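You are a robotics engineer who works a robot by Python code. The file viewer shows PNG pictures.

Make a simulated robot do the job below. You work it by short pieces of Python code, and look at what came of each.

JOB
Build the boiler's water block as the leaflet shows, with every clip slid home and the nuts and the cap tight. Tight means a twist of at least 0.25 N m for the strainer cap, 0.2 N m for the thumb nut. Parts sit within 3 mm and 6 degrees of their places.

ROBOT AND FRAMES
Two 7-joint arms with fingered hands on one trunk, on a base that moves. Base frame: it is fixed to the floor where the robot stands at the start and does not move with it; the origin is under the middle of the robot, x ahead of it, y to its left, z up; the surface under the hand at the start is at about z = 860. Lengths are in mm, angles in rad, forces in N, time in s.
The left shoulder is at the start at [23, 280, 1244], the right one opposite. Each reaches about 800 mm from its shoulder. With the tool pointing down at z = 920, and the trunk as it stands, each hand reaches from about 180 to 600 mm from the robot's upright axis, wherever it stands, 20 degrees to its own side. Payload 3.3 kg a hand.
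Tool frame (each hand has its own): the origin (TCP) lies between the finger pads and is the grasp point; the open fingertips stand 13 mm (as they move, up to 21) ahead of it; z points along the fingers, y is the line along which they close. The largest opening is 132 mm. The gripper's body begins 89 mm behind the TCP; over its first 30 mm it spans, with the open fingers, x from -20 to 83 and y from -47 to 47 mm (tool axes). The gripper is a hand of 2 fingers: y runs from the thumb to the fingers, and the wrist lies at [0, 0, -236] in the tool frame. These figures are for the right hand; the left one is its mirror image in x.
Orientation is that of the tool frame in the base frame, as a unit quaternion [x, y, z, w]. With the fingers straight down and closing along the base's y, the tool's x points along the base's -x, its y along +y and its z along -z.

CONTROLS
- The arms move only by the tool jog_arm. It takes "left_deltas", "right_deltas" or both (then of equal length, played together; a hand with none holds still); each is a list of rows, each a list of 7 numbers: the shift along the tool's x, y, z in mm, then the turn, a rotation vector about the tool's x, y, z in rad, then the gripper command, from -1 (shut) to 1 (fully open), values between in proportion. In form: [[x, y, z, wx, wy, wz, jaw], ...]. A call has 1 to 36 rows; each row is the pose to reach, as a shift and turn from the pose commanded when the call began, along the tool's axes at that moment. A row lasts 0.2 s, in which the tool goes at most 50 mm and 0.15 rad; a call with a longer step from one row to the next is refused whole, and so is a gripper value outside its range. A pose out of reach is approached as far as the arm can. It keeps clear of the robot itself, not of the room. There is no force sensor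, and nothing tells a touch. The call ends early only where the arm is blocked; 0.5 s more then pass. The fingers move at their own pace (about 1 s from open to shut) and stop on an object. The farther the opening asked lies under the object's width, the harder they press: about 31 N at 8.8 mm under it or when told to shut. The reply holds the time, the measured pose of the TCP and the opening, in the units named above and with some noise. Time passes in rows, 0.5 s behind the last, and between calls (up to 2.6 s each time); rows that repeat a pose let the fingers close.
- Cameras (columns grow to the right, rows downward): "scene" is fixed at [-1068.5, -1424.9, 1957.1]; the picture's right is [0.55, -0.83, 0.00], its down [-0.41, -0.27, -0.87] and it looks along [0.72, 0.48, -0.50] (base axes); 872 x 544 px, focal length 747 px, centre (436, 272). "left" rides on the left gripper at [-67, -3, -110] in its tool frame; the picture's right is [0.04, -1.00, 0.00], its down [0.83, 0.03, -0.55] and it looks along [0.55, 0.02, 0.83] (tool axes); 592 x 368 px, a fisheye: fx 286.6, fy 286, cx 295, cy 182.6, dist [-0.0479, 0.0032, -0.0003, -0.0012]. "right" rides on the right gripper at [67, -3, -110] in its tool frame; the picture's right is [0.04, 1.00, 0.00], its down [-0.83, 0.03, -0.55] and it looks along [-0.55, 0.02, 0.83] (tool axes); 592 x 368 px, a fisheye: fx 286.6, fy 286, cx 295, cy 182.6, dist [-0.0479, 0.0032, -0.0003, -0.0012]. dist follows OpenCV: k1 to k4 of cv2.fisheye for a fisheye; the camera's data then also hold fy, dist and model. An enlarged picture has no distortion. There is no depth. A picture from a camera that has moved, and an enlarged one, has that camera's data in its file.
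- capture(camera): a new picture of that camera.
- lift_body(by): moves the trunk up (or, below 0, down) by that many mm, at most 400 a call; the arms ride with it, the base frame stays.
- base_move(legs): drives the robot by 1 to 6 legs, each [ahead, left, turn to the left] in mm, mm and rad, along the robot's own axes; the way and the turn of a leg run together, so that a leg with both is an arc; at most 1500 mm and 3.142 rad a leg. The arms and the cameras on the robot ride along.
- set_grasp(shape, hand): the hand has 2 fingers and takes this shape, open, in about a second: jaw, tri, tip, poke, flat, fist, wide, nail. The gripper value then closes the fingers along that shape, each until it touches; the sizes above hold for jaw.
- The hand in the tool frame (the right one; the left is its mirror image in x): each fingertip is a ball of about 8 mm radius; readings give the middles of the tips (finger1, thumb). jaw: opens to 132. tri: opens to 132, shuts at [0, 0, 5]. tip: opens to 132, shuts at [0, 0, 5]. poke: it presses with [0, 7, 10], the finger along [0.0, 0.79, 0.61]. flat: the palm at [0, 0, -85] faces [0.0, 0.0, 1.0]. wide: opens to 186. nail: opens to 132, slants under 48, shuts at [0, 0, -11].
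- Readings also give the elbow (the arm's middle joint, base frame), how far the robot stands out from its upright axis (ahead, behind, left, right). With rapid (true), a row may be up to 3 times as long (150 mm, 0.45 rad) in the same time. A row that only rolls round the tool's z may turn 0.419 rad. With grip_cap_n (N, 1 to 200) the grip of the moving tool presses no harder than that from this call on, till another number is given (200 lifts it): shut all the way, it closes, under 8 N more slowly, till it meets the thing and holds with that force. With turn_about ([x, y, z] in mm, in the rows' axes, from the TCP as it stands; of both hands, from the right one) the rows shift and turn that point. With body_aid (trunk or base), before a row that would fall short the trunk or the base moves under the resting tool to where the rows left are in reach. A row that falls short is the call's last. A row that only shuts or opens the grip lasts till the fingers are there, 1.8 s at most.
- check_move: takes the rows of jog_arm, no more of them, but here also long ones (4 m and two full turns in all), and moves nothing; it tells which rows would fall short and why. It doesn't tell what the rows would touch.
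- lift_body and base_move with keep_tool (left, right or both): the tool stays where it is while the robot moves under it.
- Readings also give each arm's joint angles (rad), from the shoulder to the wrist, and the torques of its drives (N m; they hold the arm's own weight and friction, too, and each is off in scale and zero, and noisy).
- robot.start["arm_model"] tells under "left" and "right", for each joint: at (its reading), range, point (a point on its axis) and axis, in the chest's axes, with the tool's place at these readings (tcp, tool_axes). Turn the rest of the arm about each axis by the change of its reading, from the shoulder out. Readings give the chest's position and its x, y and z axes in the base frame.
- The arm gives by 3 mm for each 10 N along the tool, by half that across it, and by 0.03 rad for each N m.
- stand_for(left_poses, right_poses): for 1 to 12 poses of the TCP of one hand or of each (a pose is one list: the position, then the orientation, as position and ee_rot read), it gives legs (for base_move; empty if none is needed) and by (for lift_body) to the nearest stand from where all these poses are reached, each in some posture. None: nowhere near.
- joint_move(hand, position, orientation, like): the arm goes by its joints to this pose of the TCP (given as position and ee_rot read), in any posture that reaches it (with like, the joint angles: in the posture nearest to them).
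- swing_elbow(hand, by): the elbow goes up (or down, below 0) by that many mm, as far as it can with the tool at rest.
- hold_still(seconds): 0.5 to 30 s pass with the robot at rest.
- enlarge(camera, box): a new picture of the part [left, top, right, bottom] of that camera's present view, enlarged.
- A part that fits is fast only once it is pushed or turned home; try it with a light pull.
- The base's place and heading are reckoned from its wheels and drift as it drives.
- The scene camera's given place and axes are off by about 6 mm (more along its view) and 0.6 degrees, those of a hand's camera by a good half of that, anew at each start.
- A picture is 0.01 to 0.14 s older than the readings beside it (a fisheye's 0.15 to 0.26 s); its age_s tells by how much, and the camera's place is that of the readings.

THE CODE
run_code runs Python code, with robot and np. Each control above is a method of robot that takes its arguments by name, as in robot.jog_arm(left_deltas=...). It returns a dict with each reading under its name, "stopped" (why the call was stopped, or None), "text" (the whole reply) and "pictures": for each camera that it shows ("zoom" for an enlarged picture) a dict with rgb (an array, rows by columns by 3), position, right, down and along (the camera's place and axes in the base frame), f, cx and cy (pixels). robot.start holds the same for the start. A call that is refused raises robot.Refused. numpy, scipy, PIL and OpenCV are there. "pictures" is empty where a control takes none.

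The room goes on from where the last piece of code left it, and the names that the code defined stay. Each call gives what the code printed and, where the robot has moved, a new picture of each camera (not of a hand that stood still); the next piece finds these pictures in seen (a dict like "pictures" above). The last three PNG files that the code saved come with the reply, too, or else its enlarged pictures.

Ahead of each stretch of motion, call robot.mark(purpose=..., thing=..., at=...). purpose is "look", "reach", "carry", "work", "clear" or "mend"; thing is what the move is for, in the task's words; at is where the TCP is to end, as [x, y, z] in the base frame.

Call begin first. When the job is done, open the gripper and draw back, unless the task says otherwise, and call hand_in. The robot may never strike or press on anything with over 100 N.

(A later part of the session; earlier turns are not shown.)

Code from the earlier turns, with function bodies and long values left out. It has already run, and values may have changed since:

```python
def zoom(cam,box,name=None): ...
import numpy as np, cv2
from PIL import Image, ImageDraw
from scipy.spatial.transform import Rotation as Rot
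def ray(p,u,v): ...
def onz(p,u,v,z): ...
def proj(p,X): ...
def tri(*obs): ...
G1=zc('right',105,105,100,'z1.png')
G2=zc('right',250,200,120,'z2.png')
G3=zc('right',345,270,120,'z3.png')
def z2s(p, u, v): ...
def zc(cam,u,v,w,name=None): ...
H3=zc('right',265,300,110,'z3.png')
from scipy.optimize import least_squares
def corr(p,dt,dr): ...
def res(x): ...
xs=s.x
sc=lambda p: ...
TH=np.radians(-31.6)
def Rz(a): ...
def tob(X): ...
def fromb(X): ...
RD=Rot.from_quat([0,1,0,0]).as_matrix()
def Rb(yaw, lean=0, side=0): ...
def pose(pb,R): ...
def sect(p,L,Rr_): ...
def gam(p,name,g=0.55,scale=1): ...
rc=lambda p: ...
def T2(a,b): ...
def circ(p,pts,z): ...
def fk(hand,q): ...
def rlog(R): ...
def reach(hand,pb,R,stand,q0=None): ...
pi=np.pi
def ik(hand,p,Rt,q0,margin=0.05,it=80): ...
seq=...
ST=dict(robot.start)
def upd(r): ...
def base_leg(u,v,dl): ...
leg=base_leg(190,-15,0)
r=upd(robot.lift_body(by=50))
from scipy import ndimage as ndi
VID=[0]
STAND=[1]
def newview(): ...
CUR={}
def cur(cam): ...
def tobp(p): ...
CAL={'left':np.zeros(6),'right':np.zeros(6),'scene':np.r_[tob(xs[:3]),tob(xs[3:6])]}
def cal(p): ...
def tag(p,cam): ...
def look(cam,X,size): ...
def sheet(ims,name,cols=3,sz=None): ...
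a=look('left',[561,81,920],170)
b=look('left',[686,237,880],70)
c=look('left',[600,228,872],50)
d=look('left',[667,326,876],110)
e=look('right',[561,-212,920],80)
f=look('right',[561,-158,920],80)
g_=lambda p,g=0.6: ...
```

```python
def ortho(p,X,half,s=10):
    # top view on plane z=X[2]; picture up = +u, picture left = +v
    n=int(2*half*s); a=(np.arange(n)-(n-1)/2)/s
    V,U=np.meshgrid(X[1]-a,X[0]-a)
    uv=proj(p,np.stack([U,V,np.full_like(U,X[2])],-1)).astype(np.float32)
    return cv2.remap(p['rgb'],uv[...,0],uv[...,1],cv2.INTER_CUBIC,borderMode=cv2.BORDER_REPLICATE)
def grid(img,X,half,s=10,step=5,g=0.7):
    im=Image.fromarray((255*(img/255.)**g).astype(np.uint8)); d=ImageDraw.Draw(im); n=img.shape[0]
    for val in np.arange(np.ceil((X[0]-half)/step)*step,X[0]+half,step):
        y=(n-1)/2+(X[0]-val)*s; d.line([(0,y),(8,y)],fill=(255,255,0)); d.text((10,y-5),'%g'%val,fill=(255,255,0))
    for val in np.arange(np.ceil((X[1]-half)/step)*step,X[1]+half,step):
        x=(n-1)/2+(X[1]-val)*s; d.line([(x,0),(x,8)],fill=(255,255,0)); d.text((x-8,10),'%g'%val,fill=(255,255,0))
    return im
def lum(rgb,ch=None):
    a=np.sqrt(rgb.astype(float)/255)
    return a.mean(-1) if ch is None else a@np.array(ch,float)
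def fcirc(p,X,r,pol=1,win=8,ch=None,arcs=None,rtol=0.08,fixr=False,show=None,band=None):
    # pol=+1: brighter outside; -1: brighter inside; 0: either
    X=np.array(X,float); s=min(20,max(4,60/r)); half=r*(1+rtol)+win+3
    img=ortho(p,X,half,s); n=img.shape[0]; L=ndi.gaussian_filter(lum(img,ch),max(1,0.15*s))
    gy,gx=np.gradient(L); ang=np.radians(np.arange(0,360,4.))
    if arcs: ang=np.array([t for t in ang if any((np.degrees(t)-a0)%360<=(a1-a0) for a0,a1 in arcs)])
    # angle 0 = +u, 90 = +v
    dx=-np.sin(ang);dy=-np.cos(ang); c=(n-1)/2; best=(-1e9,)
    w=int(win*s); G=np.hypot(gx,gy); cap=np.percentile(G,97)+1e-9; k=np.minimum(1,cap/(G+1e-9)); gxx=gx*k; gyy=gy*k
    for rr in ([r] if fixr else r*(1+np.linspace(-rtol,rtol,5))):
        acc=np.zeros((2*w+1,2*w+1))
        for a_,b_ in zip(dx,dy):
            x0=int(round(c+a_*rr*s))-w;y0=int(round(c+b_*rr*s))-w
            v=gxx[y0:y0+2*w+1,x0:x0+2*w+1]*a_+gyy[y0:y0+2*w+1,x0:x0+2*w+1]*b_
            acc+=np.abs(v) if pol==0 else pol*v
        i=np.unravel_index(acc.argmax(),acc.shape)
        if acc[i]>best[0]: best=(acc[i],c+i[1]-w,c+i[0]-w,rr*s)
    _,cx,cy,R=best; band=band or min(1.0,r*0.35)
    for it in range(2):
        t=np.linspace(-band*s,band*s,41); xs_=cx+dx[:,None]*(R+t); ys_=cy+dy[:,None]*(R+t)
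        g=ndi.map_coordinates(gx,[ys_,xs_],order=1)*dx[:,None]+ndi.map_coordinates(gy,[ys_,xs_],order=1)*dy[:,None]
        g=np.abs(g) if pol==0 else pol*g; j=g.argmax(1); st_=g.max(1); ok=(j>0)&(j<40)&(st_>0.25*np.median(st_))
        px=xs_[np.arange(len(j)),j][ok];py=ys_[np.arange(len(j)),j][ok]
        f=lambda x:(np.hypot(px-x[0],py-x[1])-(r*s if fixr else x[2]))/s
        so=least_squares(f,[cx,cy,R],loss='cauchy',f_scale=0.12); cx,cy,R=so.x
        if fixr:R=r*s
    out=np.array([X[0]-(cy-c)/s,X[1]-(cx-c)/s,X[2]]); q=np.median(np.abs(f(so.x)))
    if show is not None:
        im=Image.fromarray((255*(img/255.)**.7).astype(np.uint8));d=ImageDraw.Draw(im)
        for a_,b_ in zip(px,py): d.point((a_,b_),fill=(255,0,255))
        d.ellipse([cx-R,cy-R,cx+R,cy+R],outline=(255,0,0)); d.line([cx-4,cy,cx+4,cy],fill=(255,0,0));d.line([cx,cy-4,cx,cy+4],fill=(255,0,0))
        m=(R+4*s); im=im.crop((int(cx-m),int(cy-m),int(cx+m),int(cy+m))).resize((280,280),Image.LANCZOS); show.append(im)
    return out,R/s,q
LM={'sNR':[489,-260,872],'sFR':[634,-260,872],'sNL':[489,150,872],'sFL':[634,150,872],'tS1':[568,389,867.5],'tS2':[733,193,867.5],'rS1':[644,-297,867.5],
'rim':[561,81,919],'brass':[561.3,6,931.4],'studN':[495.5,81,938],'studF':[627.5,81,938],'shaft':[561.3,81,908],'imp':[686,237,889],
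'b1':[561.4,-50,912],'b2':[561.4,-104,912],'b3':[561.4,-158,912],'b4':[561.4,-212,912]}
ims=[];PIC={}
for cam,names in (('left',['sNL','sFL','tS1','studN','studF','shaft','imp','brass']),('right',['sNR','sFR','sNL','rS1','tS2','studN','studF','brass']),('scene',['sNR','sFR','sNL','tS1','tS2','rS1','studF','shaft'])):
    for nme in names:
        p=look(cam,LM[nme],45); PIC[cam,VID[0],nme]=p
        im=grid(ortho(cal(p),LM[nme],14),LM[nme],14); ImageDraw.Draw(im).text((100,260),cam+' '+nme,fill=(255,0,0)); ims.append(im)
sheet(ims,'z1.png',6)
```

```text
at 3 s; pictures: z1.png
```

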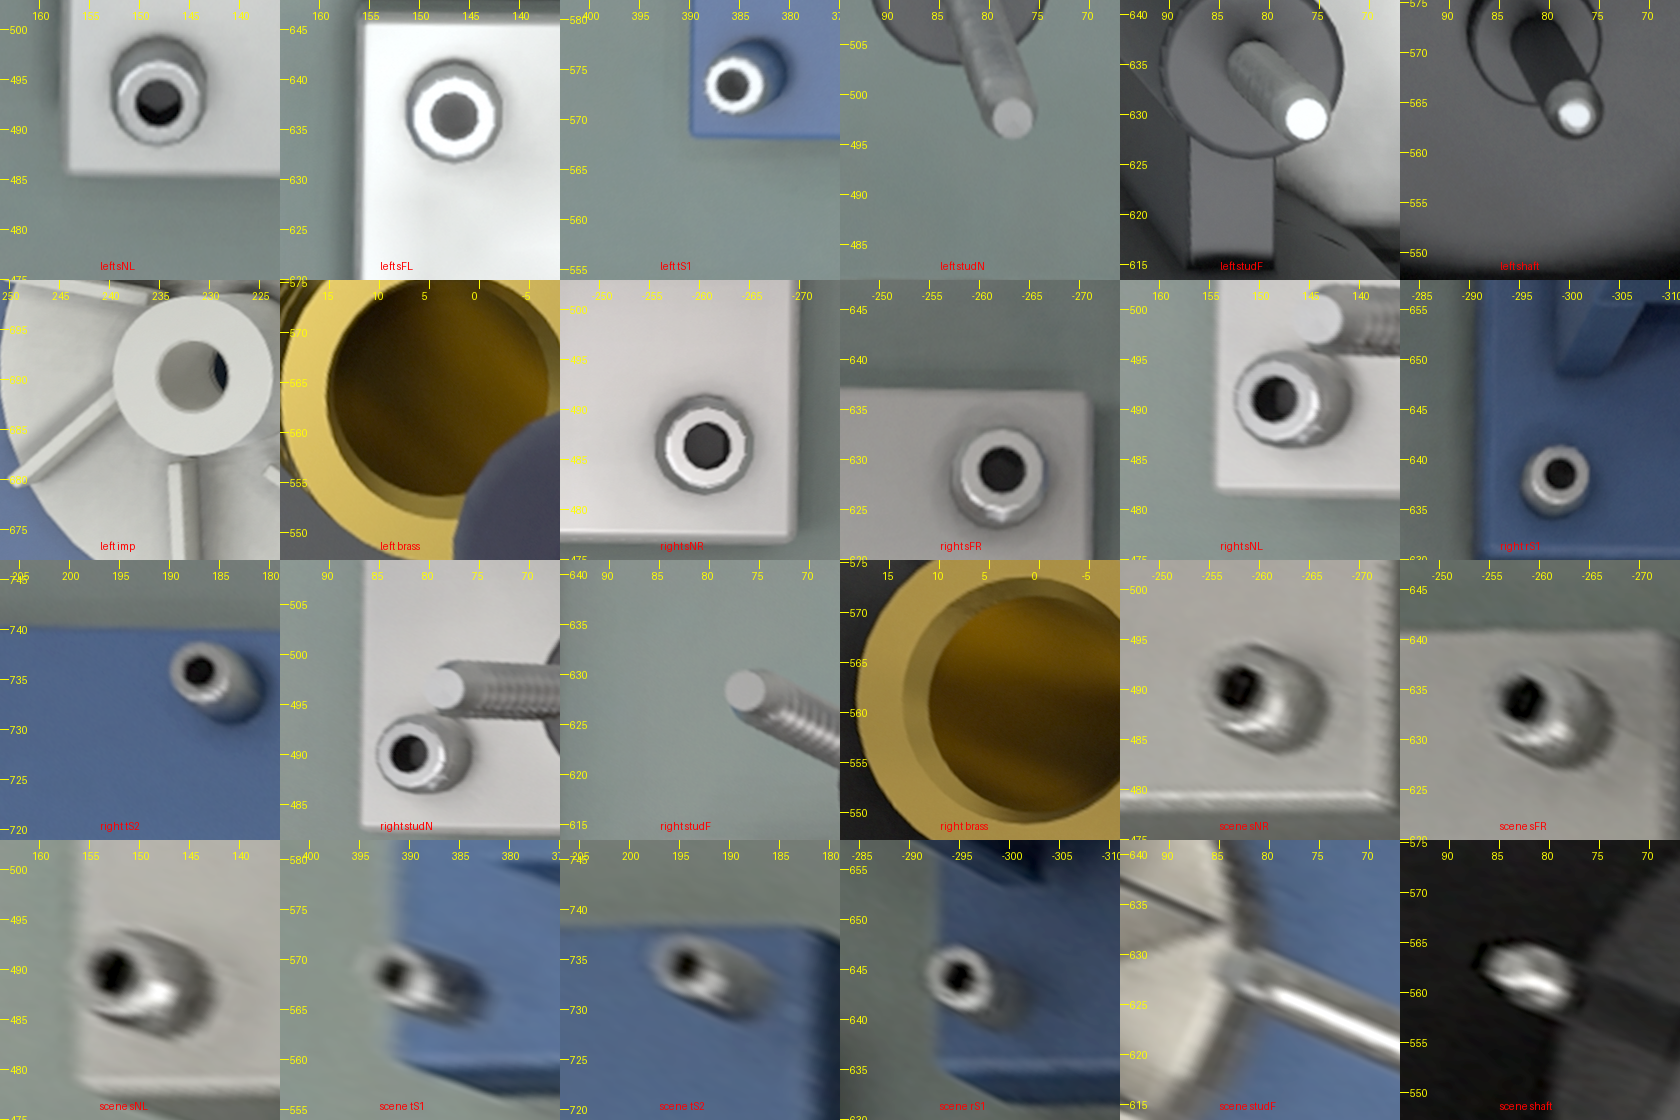

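```python
import time
t0=time.time(); look('left',LM['shaft'],40); print(time.time()-t0)
OBS=[]   # (view key, landmark, ray in camera axes, sigma rad)
VW={}    # view key -> dict(cam, position, R, stand)
def vkey(p): return ('scene',0) if p['cam']=='scene' else (p['cam'],p['vid'])
def camR(p): return Rot.from_matrix(np.array([p['right'],p['down'],p['along']]).T).as_matrix()
VN={}; ROB={}
def addview(p):
    k=vkey(p)
    if k not in VW: VW[k]=dict(cam=p['cam'],pos=np.array(p['position']),R=camR(p),stand=p['stand']); VN[k]=np.zeros(6)
    ROB.setdefault(p['stand'],tob(ST['robot x, y, heading'][:2]+[0]))
    return k
def rv(a): return cv2.Rodrigues(np.array(a,float))[0]
def vpose(v,c,dr,n):
    if v['cam']=='scene': return v['pos']+c[:3],rv(c[3:])@v['R']
    pos=v['pos']+v['R']@c[:3]; R=v['R']@rv(c[3:])
    D=rv([0,0,dr[2]]); o=ROB[v['stand']]; pos=D@(pos-o)+o+[dr[0],dr[1],dr[3]]; R=D@R
    return pos+n[:3],rv(n[3:])@R
DRIFT={0:np.zeros(4),1:np.zeros(4)}
def cal(p):
    k=addview(p); v=VW[k]; pos,R=vpose(v,CAL[p['cam']],DRIFT.get(v['stand']),VN[k])
    q=dict(p); q['position']=pos; q['right'],q['down'],q['along']=R.T; return q
def addobs(p,name,uv,sig_mm=0.12):
    k=addview(p); d=np.array([(uv[0]-p['cx'])/p['f'],(uv[1]-p['cy'])/p['f'],1.]); d/=np.linalg.norm(d)
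    dist=np.linalg.norm(np.array(LM[name])-p['position'])
    OBS[:]=[o for o in OBS if not(o[0]==k and o[1]==name)]
    OBS.append((k,name,d,np.hypot(sig_mm/dist,0.0002 if p['cam']!='scene' else 0.00012)))
YEL=[.5,.5,-.6]
SPEC={**{k:dict(r=2.4,pol=1) for k in('sNR','sFR','sNL','sFL')},**{k:dict(r=1.65,pol=1) for k in('tS1','tS2','rS1','rS2')},
 'studN':dict(r=2.0,pol=-1,fixr=True),'studF':dict(r=2.0,pol=-1,fixr=True),'shaft':dict(r=1.5,pol=-1,rtol=.15),'imp':dict(r=3.5,pol=1),'brass':dict(r=17,pol=-1,ch=YEL,rtol=.02),
 'rim':dict(r=41.5,pol=0,rtol=.01),**{k:dict(r=9,pol=0,rtol=.04) for k in('b1','b2','b3','b4')}}
def meas(cam,name,win=8,show=None,p=None,add=True,**kw):
    sp={**SPEC[name],**kw}
    if p is None: p=look(cam,LM[name],max(35,2*(sp['r']+win)*1.3))
    pc=cal(p); X,r,q=fcirc(pc,LM[name],win=win,show=show,**sp)
    if show is not None: ImageDraw.Draw(show[-1]).text((5,5),'%s %s r%.2f q%.2f'%(cam,name,r,q),fill=(255,255,0))
    if add: addobs(p,name,proj(pc,X))
    return X,r,q
sh=[]
for cam,names in (('left',['sNL','sFL','tS1','studN','studF','shaft','imp','brass','rim']),('right',['sNR','sFR','sNL','rS1','tS2','studN','studF','brass','b1','b2','b3','b4','rim','imp']),('scene',['sNR','sFR','sNL','tS1','tS2','rS1','brass','rim','imp'])):
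    for nme in names:
        try: print(cam,nme,*meas(cam,nme,show=sh))
        except Exception as ex: print(cam,nme,'fail',ex)
sheet(sh,'z1.png',7)
```

```text
1.5881400108337402
left sNL [492.73 148.09 872.  ] 2.2862253266606034 0.005079410610435708
left sFL [636.35 146.56 872.  ] 2.359827078422851 0.006772672366642318
left tS1 [573.45 385.72 867.5 ] 1.5909568889343155 0.02340028290478635
left studN [497.62  77.72 938.  ] 2.0 0.03367290405799963
left studF [629.59  76.38 938.  ] 2.0 0.032916844489519016
left shaft [563.55  77.56 908.  ] 1.5412002813477836 0.056264142476660964
left imp [690.36 231.67 889.  ] 3.487007577449907 0.042502662567068465
left brass [563.69   3.06 931.4 ] 16.9270717269092 0.041342238055086966
left rim [564.31  77.58 919.  ] 41.68019549436157 0.05129270647478279
right sNR [ 486.39 -260.71  872.  ] 2.3393715528544714 0.0025003897084173946
right sFR [ 628.97 -262.25  872.  ] 2.2550180541998546 0.009543155797524426
right sNL [491.04 148.44 872.  ] 2.2143186525132235 0.0435645608484652
right rS1 [ 638.56 -299.06  867.5 ] 1.5131305727209667 0.025668233567571974
right tS2 [735.85 187.05 867.5 ] 1.369877822054293 0.05269443091180177
right studN [496.6   78.57 938.  ] 2.0 0.0021601483915404175
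right studF [628.39  76.47 938.  ] 2.0 0.004893295654221497
right brass [561.17   1.35 931.4 ] 16.972596570883454 0.04932701615478052
right b1 [560.14 -54.74 912.  ] 9.467300862991886 0.05562889255054379
right b2 [ 559.44 -108.35  912.  ] 9.519386402445559 0.04858299141869153
right b3 [ 558.76 -161.75  912.  ] 9.499890461580495 0.04599652032072914
right b4 [ 558.07 -215.04  912.  ] 9.489981066152641 0.03942882939457153
right rim [561.96  76.   919.  ] 41.75553401641603 0.11176609639356982
right imp [688.61 230.86 889.  ] 3.3329554764903757 0.05361000983707104
scene sNR [ 490.17 -257.98  872.  ] 1.9899214776961074 0.10994078591404169
scene sFR [ 633.71 -258.5   872.  ] 1.8541005719533938 0.21351264336126158
scene sNL [489.57 152.43 872.  ] 1.858489512973053 0.11561487122404693
scene tS1 [568.3  391.07 867.5 ] 1.249991238822656 0.053587492532725545
scene tS2 [734.15 194.14 867.5 ] 0.9637320438590354 0.08004160080772067
scene rS1 [ 644.13 -295.14  867.5 ] 1.3549232469873664 0.06749358612317531
scene brass [561.98   6.69 931.4 ] 17.21955656077414 0.1609653700697109
scene rim [561.36  81.15 919.  ] 41.98441190668723 0.15029915836030128
scene imp [686.16 237.24 889.  ] 3.161152301269655 0.10251701693839405
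at 3 s; pictures: z1.png
```

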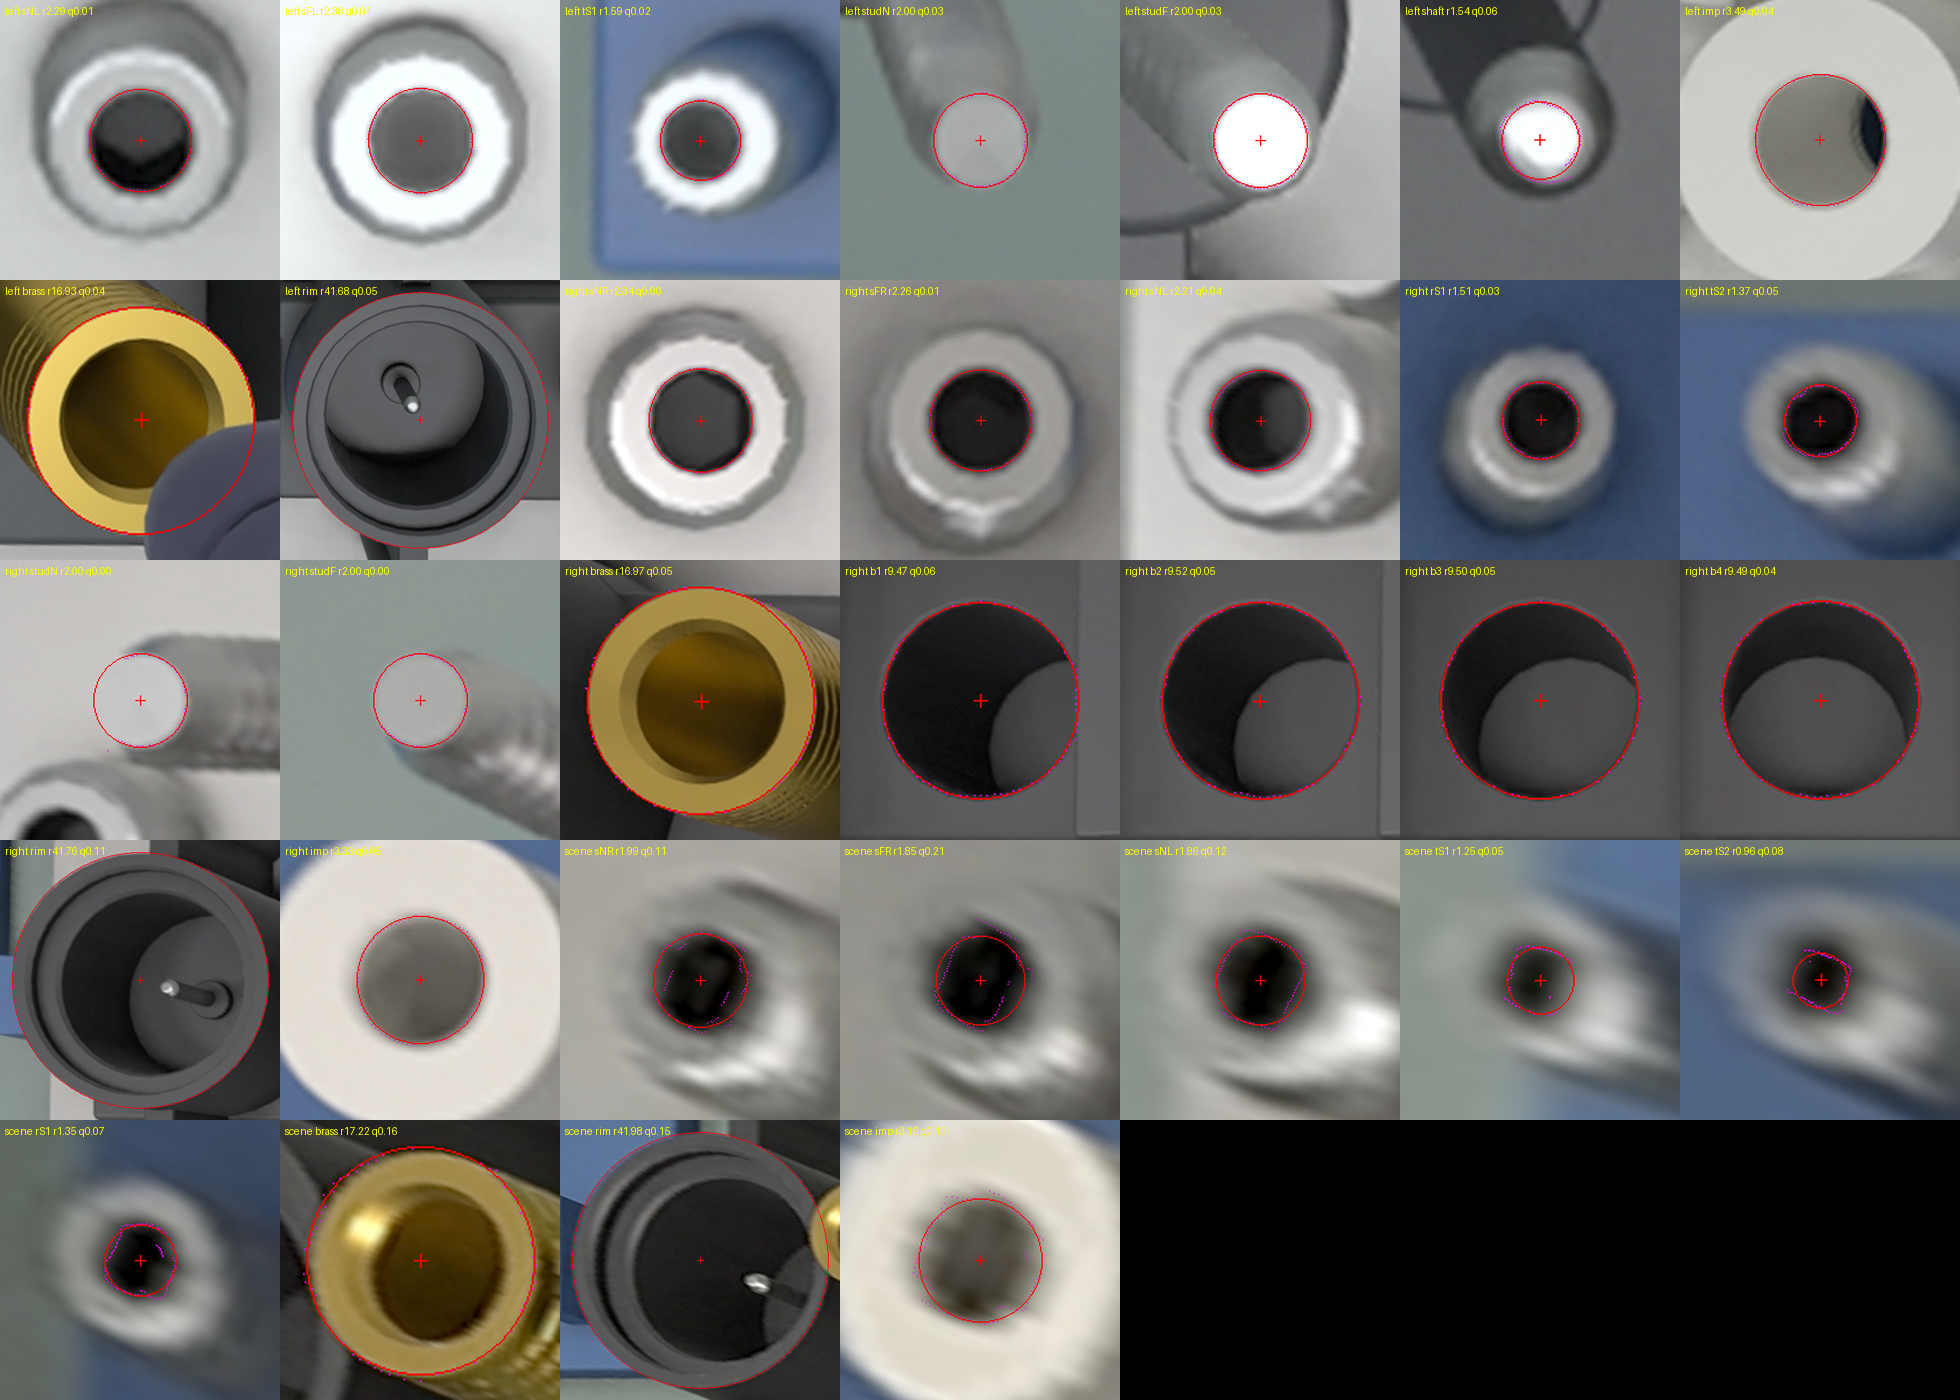

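```python
from scipy.sparse import lil_matrix
def oldtag(p):
    q=tobp(p); q['cam']='right'; q['vid']=0; q['stand']=0; return q
ROB[0]=np.zeros(3)
sh=[]
for p,names in ((G1,['sNR','sFR','rS1']),(G2,['studN','studF','brass','rim','sFL']),(G3,['tS1','imp']),(H3,['tS2'])):
    for nme in names: print(nme,*meas('right',nme,p=oldtag(p),show=sh,win=9))
sheet(sh,'z1.png',6)
def structure(L):
    o=[]
    def eq(a,b,ax,s=0.03):
        if a in L and b in L: o.append((L[a][ax]-L[b][ax])/s)
    for a in('sFR','sNL','sFL'): eq('sNR',a,2)
    eq('sNR','sNL',0);eq('sFR','sFL',0);eq('sNR','sFR',1);eq('sNL','sFL',1)
    eq('studN','studF',2);eq('studN','rim',1);eq('studF','rim',1);eq('shaft','rim',0);eq('shaft','rim',1);eq('brass','rim',0)
    for b in('b1','b2','b3','b4'): eq(b,'rim',0)
    for b in('b2','b3','b4'): eq(b,'b1',2)
    eq('tS1','tS2',2);eq('tS1','rS1',2,0.3)
    o+=[(L['rim'][0]-561)/.01,(L['rim'][1]-81)/.01,((L['studN'][0]+L['studF'][0])/2-561)/.03]
    o+=[(L['b1'][1]-2*L['b2'][1]+L['b3'][1])/.03,(L['b2'][1]-2*L['b3'][1]+L['b4'][1])/.03]
    return o
SP,SR=0.4,0.0015
def BA(verbose=True):
    vk=sorted({o[0] for o in OBS}); lk=sorted({o[1] for o in OBS}); sk=sorted({VW[k]['stand'] for k in vk if k[0]!='scene'}); hv=[k for k in vk if k[0]!='scene']
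    cams=['left','right','scene']; idx={};x0=[];sc_=[]
    def add(key,val,s): idx[key]=slice(len(x0),len(x0)+len(val)); x0.extend(val); sc_.extend(s)
    for c in cams: add(('c',c),CAL[c],[1]*3+[.003]*3)
    for s in sk: add(('s',s),DRIFT[s],[1,1,.003,1])
    for k in hv: add(('v',k),VN[k],[1]*3+[.003]*3)
    for l in lk: add(('l',l),LM[l],[1]*3)
    x0=np.array(x0,float); L0={l:np.array(LM[l],float) for l in lk}
    byv={k:[o for o in OBS if o[0]==k] for k in vk}
    def f(x):
        out=[]; L={l:x[idx['l',l]] for l in lk}
        for k in vk:
            v=VW[k]; pos,R=vpose(v,x[idx['c',v['cam']]],x[idx['s',v['stand']]] if k in hv else None,x[idx['v',k]] if k in hv else None)
            P=(np.array([L[o[1]] for o in byv[k]])-pos)@R; P/=np.linalg.norm(P,axis=1)[:,None]
            out.append(((P-np.array([o[2] for o in byv[k]]))/np.array([o[3] for o in byv[k]])[:,None]).ravel())
        n=sum(map(len,out)); ro=np.concatenate(out); ro=np.sign(ro)*np.sqrt(2*4*(np.sqrt(1+ro**2/4)-1)); out=[ro]
        for c in cams: out.append(x[idx['c',c]]/(np.array([2.5]*3+[.005]*3) if c!='scene' else np.array([8]*3+[.01]*3)))
        for s in sk: out.append(x[idx['s',s]]/np.array([30,30,.05,.1]))
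        for k in hv: out.append(x[idx['v',k]]/np.array([SP]*3+[SR]*3))
        for l in lk: out.append((L[l]-L0[l])/20)
        out.append(structure(L)); f.n=n
        return np.concatenate(out)
    s=least_squares(f,x0,x_scale=np.array(sc_),max_nfev=15); x=s.x
    cov=np.linalg.inv(s.jac.T@s.jac); sd=np.sqrt(np.diag(cov))
    for c in cams: CAL[c]=x[idx['c',c]]
    for s_ in sk: DRIFT[s_]=x[idx['s',s_]]
    for k in hv: VN[k]=x[idx['v',k]]
    for l in lk: LM[l]=x[idx['l',l]]
    if verbose:
        r=f(x)[:f.n].reshape(-1,3); oo=[o for k in vk for o in byv[k]]; e=np.linalg.norm(r,axis=1)
        print('rms',np.sqrt((e**2).mean()).round(2),'worst',[(oo[i][0],oo[i][1],e[i].round(1)) for i in np.argsort(-e)[:4]])
        for c in cams: print(c,CAL[c][:3],(CAL[c][3:]*1000),'sd',sd[idx['c',c]][:3],sd[idx['c',c]][3:]*1000)
        for s_ in sk: print('stand',s_,DRIFT[s_]*[1,1,1000,1])
        for k in hv[-12:]: print(k,VN[k]*[1,1,1,1000,1000,1000])
        if verbose>1:
            for l in lk: print(l,LM[l],sd[idx['l',l]])
BA(2)
```

```text
sNR [ 487.46 -255.76  872.  ] 2.1023438275038844 0.04270087382564167
sFR [ 628.52 -254.23  872.  ] 2.0576366517265887 0.043504608059035374
rS1 [ 638.74 -290.92  867.5 ] 1.4861475516074223 0.06805209707243778
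studN [493.15  80.38 938.  ] 2.0 0.036627154440271065
studF [618.31  74.17 938.  ] 2.0 0.1922493757083757
brass [556.62   6.29 931.4 ] 16.426595033824324 0.049913343847439506
rim [556.5   79.78 919.  ] 40.917891031907196 0.09629991939507576
sFL [627.11 149.01 872.  ] 2.0280689970442083 0.03794110595585565
tS1 [563.23 384.46 867.5 ] 1.2269521703359287 0.06433911548469906
imp [678.4 233.1 889. ] 3.1805225384808025 0.058472470841325744
tS2 [725.87 190.4  867.5 ] 1.1468398788713594 0.0822113669318795
rms 2.32 worst [(('right', 0), 'studF', np.float64(14.8)), (('left', 1), 'shaft', np.float64(2.0)), (('right', 0), 'studN', np.float64(1.5)), (('right', 1), 'studF', np.float64(1.2))]
left [-0.24 -0.22  0.1 ] [2.42 2.3  1.96] sd [1.93 1.87 1.76] [2.67 2.57 3.04]
right [-0.21  0.29 -0.76] [-6.72 -3.98 -3.12] sd [1.93 1.85 1.77] [1.41 2.15 2.94]
scene [-4.84  2.51 -0.24] [  5.17 -12.59  -4.42] sd [3.16 6.09 3.77] [0.92 1.53 0.64]
stand 0 [-2.5   1.35 -3.18  0.01]
stand 1 [-2.03  0.58 11.07 -0.01]
('left', 1) [ 0.    0.01 -0.01 -0.28 -0.21 -0.03]
('right', 0) [-0.    0.    0.1   0.8  -1.39 -0.  ]
('right', 1) [-0.   -0.01 -0.08 -0.39  0.98  0.04]
b1 [561.   -50.15 908.64] [0.03 0.53 1.97]
b2 [ 561.   -104.22  908.64] [0.03 0.66 1.97]
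b3 [ 561.   -158.29  908.64] [0.03 0.82 1.97]
b4 [ 561.   -212.36  908.64] [0.03 1.01 1.97]
brass [561.     5.95 929.11] [0.03 0.28 1.89]
imp [686.45 237.34 886.95] [0.46 0.62 1.99]
rS1 [ 643.24 -296.46  865.93] [0.34 1.26 2.02]
rim [561.    81.   916.51] [0.01 0.01 1.91]
sFL [633.15 151.16 870.03] [0.28 0.29 2.  ]
sFR [ 633.15 -259.4   870.03] [0.28 1.15 2.  ]
sNL [489.01 151.16 870.03] [0.27 0.29 2.  ]
sNR [ 489.01 -259.4   870.03] [0.27 1.15 2.  ]
shaft [560.99  81.01 906.75] [0.03 0.03 1.96]
studF [627.05  80.98 937.08] [0.24 0.03 1.87]
studN [494.96  81.   937.09] [0.24 0.03 1.87]
tS1 [567.97 389.74 866.02] [0.2  1.17 2.02]
tS2 [734.37 193.38 866.02] [0.63 0.5  2.02]
at 3 s; pictures: z1.png
```

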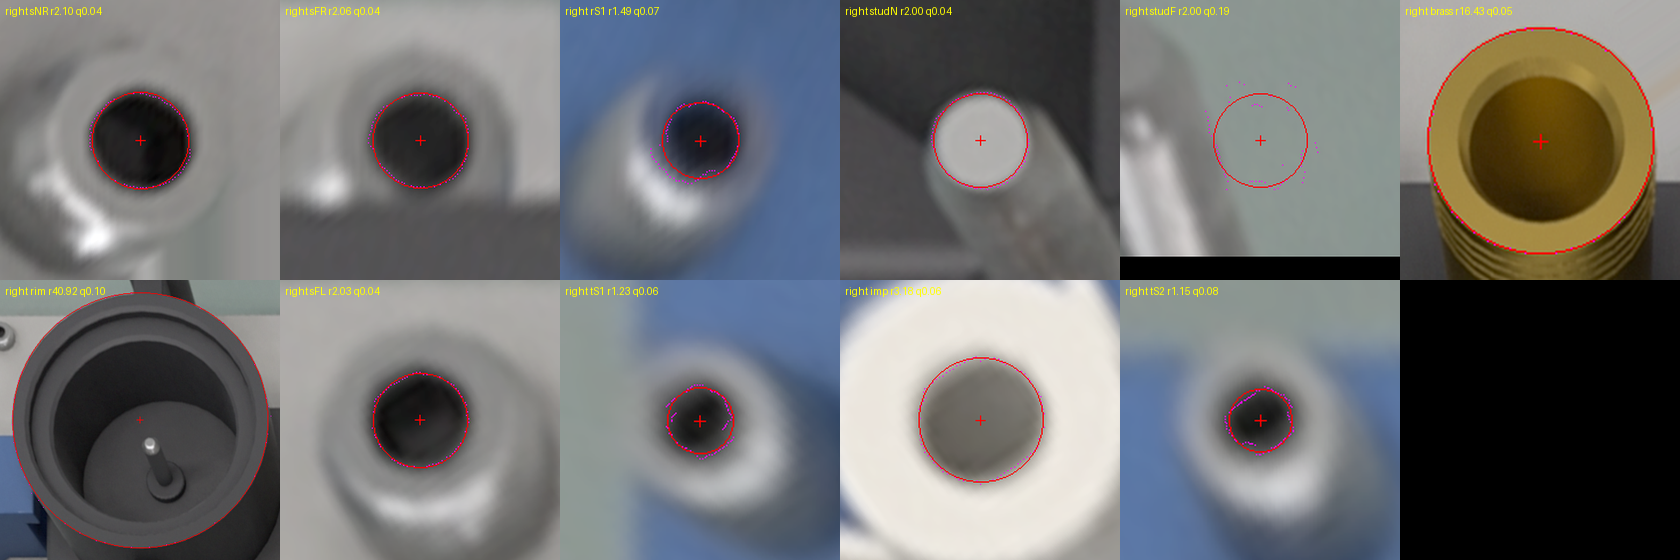

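```python
OBS[:]=[o for o in OBS if not(o[0]==('right',0) and o[1]=='studF')]
_st0=structure
def structure(L):
    return _st0(L)+[(L['studF'][0]-L['studN'][0]-132)/.05,(L['b1'][1]-L['b4'][1]-162)/.05,(L['sNL'][1]-L['sNR'][1]-410)/.3,(L['rim'][1]-L['b4'][1]-293)/.3]
BA(1)
# nominal mount: camera axes in tool axes
MNT={}
for h in('left','right'):
    ms=[];ts=[]
    for p,stt in ((robot.start['pictures'][h],robot.start),(cur(h),ST)):
        Rt=Rot.from_quat(stt[h+'_ee_rot']).as_matrix(); ms.append(Rt.T@camR(p)); ts.append(Rt.T@(np.array(p['position'])-stt[h+'_position']))
    print(h,ts,[Rot.from_matrix(m).as_rotvec()*1000 for m in ms])
    MNT[h]=[np.mean(ts,0),Rot.from_matrix(ms).mean().as_matrix()]
def toolW(h):
    # tool pose in the bench frame, from this view's calibrated camera
    p=tag(cur(h),h); k=addview(p); v=VW[k]
    pos,R=vpose(v,np.zeros(6),DRIFT[v['stand']],VN[k]); Rt=R@MNT[h][1].T
    return pos-Rt@MNT[h][0],Rt
def drawball(im,p,X,r,col=(255,0,0)):
    d=ImageDraw.Draw(im); w=X-p['position']; D=np.linalg.norm(w); w/=D; a=np.cross(w,[0,0,1.]);a/=np.linalg.norm(a);b=np.cross(w,a)
    t=np.linspace(0,2*pi,40); k=np.sqrt(1-(r/D)**2)
    P=X-w*r*r/D+r*k*(np.outer(np.cos(t),a)+np.outer(np.sin(t),b)); d.line([tuple(x) for x in proj(p,P)],fill=col)
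def tipsW(h):
    t,R=toolW(h); return [t+R@np.array(x) for x in ST[h+'_fingertips']]
ims=[]
for cam,h,i,sz in (('left','left',0,40),('left','left',1,40),('right','left',1,60),('right','right',0,40),('right','right',1,40),('left','right',0,60)):
    X=tipsW(h)[i]; p=look(cam,X,sz); im=g_(p); drawball(im,cal(p),X,8); ims.append(im); PIC['tip',cam,h,i]=p
sheet(ims,'z1.png',3)
X=toolW('right')[0]; p=look('scene',X+[0,0,60],450); im=g_(p)
for t in tipsW('right'): drawball(im,cal(p),t,8)
im.save('z2.png')
```

```text
rms 0.48 worst [(('left', 1), 'shaft', np.float64(1.9)), (('scene', 0), 'brass', np.float64(1.0)), (('right', 0), 'brass', np.float64(1.0)), (('right', 0), 'studN', np.float64(0.8))]
left [-0.05 -0.4   0.53] [1.45 2.87 2.34] sd [1.83 1.85 1.75] [2.54 2.55 3.03]
right [-0.03  0.31 -0.59] [-6.09 -4.05 -3.18] sd [1.84 1.82 1.75] [1.4  2.15 2.94]
scene [-3.96  4.74 -0.47] [  4.92 -12.17  -4.57] sd [2.47 1.7  3.3 ] [0.89 1.53 0.63]
stand 0 [-2.06  1.34 -3.41  0.  ]
stand 1 [-1.84  0.88 10.95 -0.  ]
('left', 1) [ 0.    0.   -0.02 -0.34 -0.12 -0.03]
('right', 0) [-0.    0.    0.05  1.05 -1.29 -0.  ]
('right', 1) [-0.   -0.   -0.04 -0.66  1.08  0.04]
left [array([ -66.72,   -0.9 , -109.27]), array([ -67.58,   -3.75, -109.03])] [array([ -468.34,   450.64, -1481.46]), array([ -465.24,   446.72, -1484.18])]
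right [array([  66.22,   -2.7 , -110.77]), array([  66.08,   -2.75, -110.41])] [array([-464.41, -446.42, 1482.61]), array([-467.69, -448.88, 1481.58])]
at 3 s; pictures: z1.png, z2.png
```

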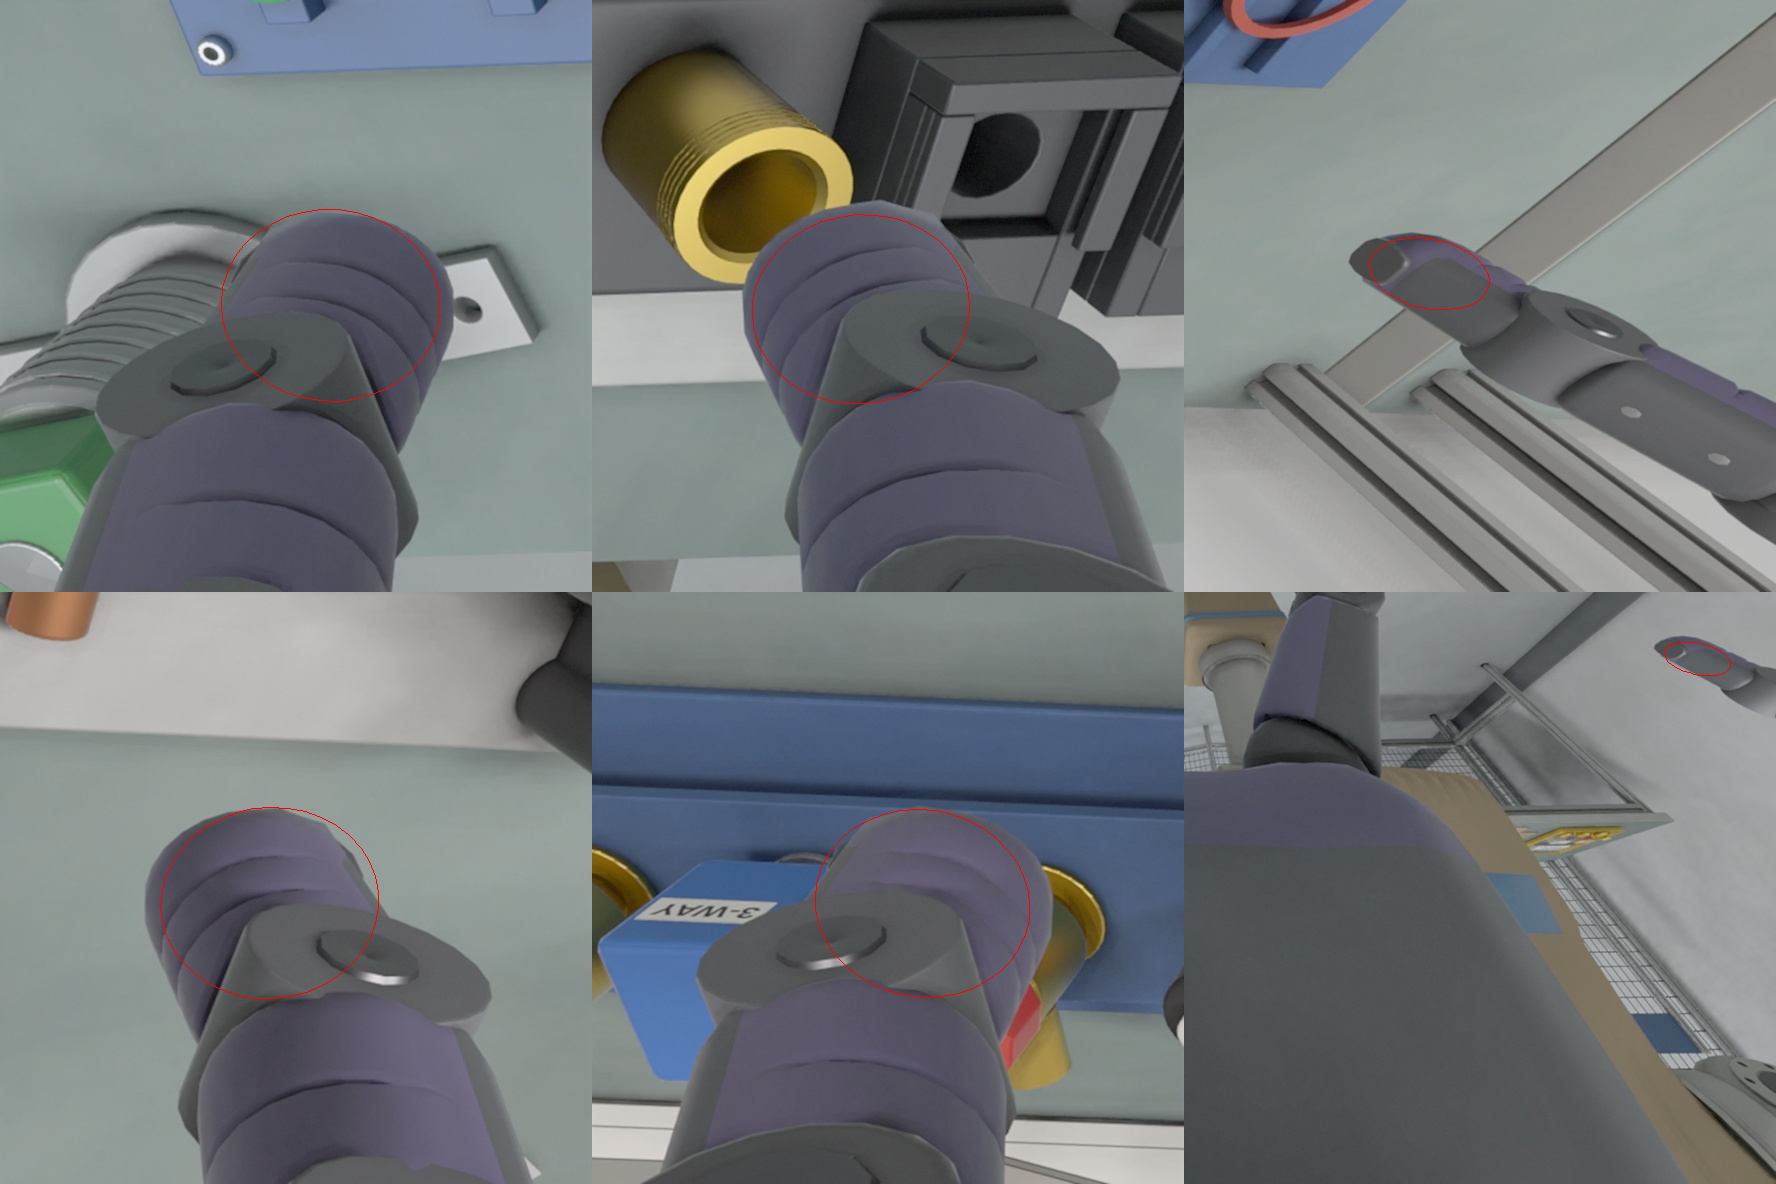

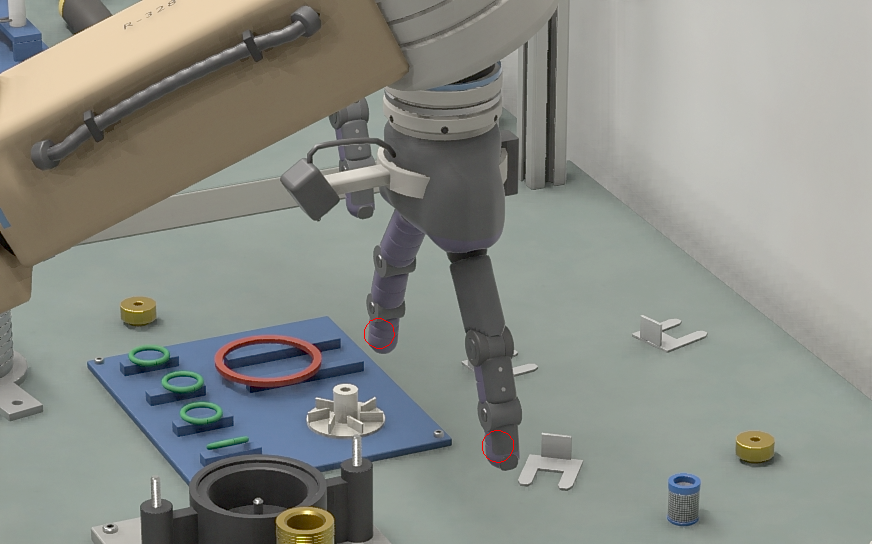

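```python
MNT['left'][0]=np.array([-67,-3,-110.]); MNT['right'][0]=np.array([67,-3,-110.]); SP=0.7; SR=0.002
def RW(yaw,lean=0,side=0): return Rot.from_rotvec([0,-lean,0]).as_matrix()@Rot.from_rotvec([side,0,0]).as_matrix()@Rz(yaw)@RD
def w2odo(X):
    dr=DRIFT[STAND[0]]; o=ROB[STAND[0]]; return fromb(rv([0,0,-dr[2]])@(np.array(X,float)-[dr[0],dr[1],dr[3]]-o)+o)
def readW(h):
    dr=DRIFT[STAND[0]]; o=ROB[STAND[0]]; D=rv([0,0,dr[2]])
    return D@(tob(ST[h+'_position'])-o)+o+[dr[0],dr[1],dr[3]], D@Rz(-TH)@Rot.from_quat(ST[h+'_ee_rot']).as_matrix()
def toolW(h):
    p=tag(cur(h),h); k=addview(p); v=VW[k]
    pos,R=vpose(v,np.zeros(6),DRIFT[v['stand']],VN[k]); Rt=R@MNT[h][1].T; t=pos-Rt@MNT[h][0]
    if not any(o[0]==k for o in OBS):
        t2,R2=readW(h); t=(t+t2)/2; Rt=Rot.from_matrix([Rt,R2]).mean().as_matrix()
    return t,Rt
JAW={'left':132.,'right':132.}
def plan(h,wps,start=None,blend=35,wmax=0.13,roll=0.3):
    # wps: (pos, R or None, width or None, speed mm/row)
    t0,R0_=start or toolW(h); P=[t0];Rs=[R0_];Wd=[JAW[h]];V=[]
    for w in wps:
        P.append(np.array(w[0],float) if w[0] is not None else P[-1]); Rs.append(w[1] if w[1] is not None else Rs[-1]); Wd.append(w[2] if w[2] is not None else Wd[-1]); V.append(w[3])
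    n=len(V); N=100; s=np.linspace(0,n,n*N+1); i=np.minimum(s.astype(int),n-1); f=s-i; P=np.array(P)
    pos=P[i]+(P[i+1]-P[i])*f[:,None]; Ls=np.linalg.norm(np.diff(P,axis=0),axis=1)
    for j in range(1,n):
        b=min(blend if np.isscalar(blend) else blend[j-1],Ls[j-1]*.5,Ls[j]*.5)
        if b<0.5: continue
        a0=j-b/Ls[j-1];a1=j+b/Ls[j]; m=(s>=a0)&(s<=a1); tt=np.where(s[m]<j,.5*(s[m]-a0)/(j-a0),.5+.5*(s[m]-j)/(a1-j))[:,None]
        A_=P[j]+(P[j-1]-P[j])*b/Ls[j-1];B_=P[j]+(P[j+1]-P[j])*b/Ls[j]; pos[m]=(1-tt)**2*A_+2*tt*(1-tt)*P[j]+tt**2*B_
    dR=[rlog(Rs[j+1]@Rs[j].T) for j in range(n)]
    ds=np.linalg.norm(np.diff(pos,axis=0),axis=1); ii=i[:-1]
    wl=np.array([roll if Ls[j]<0.3 and abs((Rs[j].T@dR[j])[:2]).max()<1e-3 else wmax for j in range(n)])
    dt=np.maximum(ds/np.array(V)[ii],(np.linalg.norm(dR,axis=1)/N/wl)[ii]); dt=np.maximum(dt,(np.abs(np.diff(Wd))/N/30)[ii])+1e-6
    T=np.r_[0,np.cumsum(dt)]; ta=min(2.,T[-1]/2); rows=max(1,int(np.ceil(T[-1]+ta))); 
    tt=np.linspace(0,rows,rows*50+1); vv=np.minimum(1,np.minimum(tt,rows-tt)/max(ta,1e-3)); cum=np.cumsum(vv); cum=cum/cum[-1]*T[-1]
    out=[];poses=[]
    for k in range(1,rows+1):
        sk=np.interp(cum[k*50],T,s); j=min(int(sk),n-1); fk_=sk-j
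        p=np.array([np.interp(sk,s,pos[:,a]) for a in range(3)]); R=rv(dR[j]*fk_)@Rs[j]; wd=Wd[j]+(Wd[j+1]-Wd[j])*fk_
        out.append([*map(float,R0_.T@(p-t0)),*map(float,rlog(R0_.T@R)),float(np.clip(wd/66-1,-1,1))]); poses.append((p,R,wd))
    return out,poses
def report(h):
    t,R=readW(h); yaw=np.arctan2(-R[0,1],R[1,1]); print(h,'at',t,'yaw %.3f'%yaw,'z axis',(R[:,2]*1000).round(0),'width',ST[h+'_width'],'tips',ST[h+'_fingertips'],'q',ST[h+'_joint angles'],'tq',ST[h+'_joint torques'],'t',ST['t'])
LOG=[]
def jog(h,rows,**kw):
    r=upd(robot.jog_arm(**{h+'_deltas':rows},**kw)); newview(); JAW[h]=(rows[-1][6]+1)*66
    LOG.append((h,ST[h+'_width'],ST[h+'_fingertips'],ST[h+'_shape'],JAW[h]))
    extra=[l for l in r['text'].split('\n') if l.split(':')[0] not in r]
    if extra: print(extra)
    return r
def go(h,wps,purpose=None,thing=None,check=True,start=None,jk={},**kw):
    rows,poses=plan(h,wps,start=start,**kw); assert len(rows)<=36,len(rows)
    if check:
        c=robot.check_move(**{h+'_deltas':rows})
        if not okcheck(c): print('CHECK:',c['text']); raise RuntimeError('check')
    if purpose: robot.mark(purpose=purpose,thing=thing,at=[float(x) for x in w2odo(poses[-1][0])])
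    r=jog(h,rows,**jk); print(len(rows),'rows; aim',poses[-1][0]); report(h); return r
imp=np.array(LM['imp'])
rows,poses=plan('left',[(imp+[0,0,45],RW(pi/2),40,40)])
print(np.array(rows)); c=robot.check_move(left_deltas=rows); print(c)
```

```text
[[ -1.06   1.49   3.2   -0.     0.    -0.03   0.97]
 [ -4.21   5.9   12.67  -0.     0.    -0.12   0.89]
 [ -8.38  11.75  25.21  -0.     0.    -0.24   0.78]
 [-12.55  17.6   37.75  -0.     0.    -0.36   0.68]
 [-16.72  23.44  50.29  -0.     0.    -0.48   0.57]
 [-20.89  29.29  62.83  -0.     0.    -0.6    0.46]
 [-25.06  35.14  75.37  -0.     0.    -0.72   0.36]
 [-29.23  40.98  87.91  -0.     0.    -0.84   0.25]
 [-33.4   46.83 100.45  -0.     0.    -0.97   0.14]
 [-37.57  52.68 112.99  -0.     0.    -1.09   0.03]
 [-41.74  58.52 125.53  -0.     0.    -1.21  -0.07]
 [-45.91  64.37 138.07  -0.     0.    -1.33  -0.18]
 [-50.08  70.21 150.62  -0.     0.    -1.45  -0.29]
 [-53.18  74.57 159.96  -0.     0.    -1.54  -0.37]
 [-54.21  76.   163.03  -0.     0.    -1.57  -0.39]]
{'stopped': None, 'text': 'every row is in reach\nleft fingertips at the last pose, as now bent (base frame): [[644.0, -125.0, 930.0], [770.0, -204.0, 930.0]]', 'every row is in reach': '', 'left fingertips at the last pose, as now bent (base frame)': [[644.0, -125.0, 930.0], [770.0, -204.0, 930.0]], 'pictures': {}}
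at 3 s; pictures: scene
```

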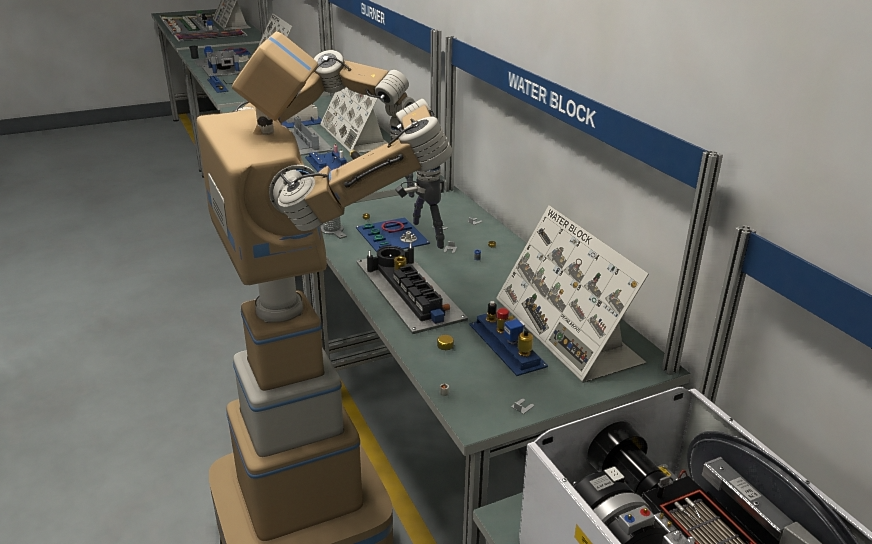

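```python
def okcheck(c): return 'every row is in reach' in c['text']
for nme,X,sz in (('red',[667,326,874],110),('g1',[599,228,872],50),('g2',[597,271,874],50),('g3',[602,319,874],50),('g4',[600,367,874],50),('nut1',[622,454,870],55),('motor',[484,420,900],190)):
    PIC['left',1,nme]=look('left',X,sz)
go('left',[(imp+[0,0,45],RW(pi/2),40,40)],'reach','impeller')
```

```text
15 rows; aim [686.26 237.01 932.01]
left at [684.64 238.47 933.7 ] yaw 1.573 z axis [    0.     0. -1000.] width 37.9 tips [[0.0, 24.9, 4.8], [0.4, -28.5, 4.1]] q [1.62, 0.253, -2.007, 0.944, -1.237, 0.274, -0.843] tq [14.65, -1.35, 3.86, -2.31, 0.09, -0.07, -0.07] t 6.8
at 7 s; pictures: scene, left, 112_zoom.png, 113_zoom.png, 114_zoom.png
```

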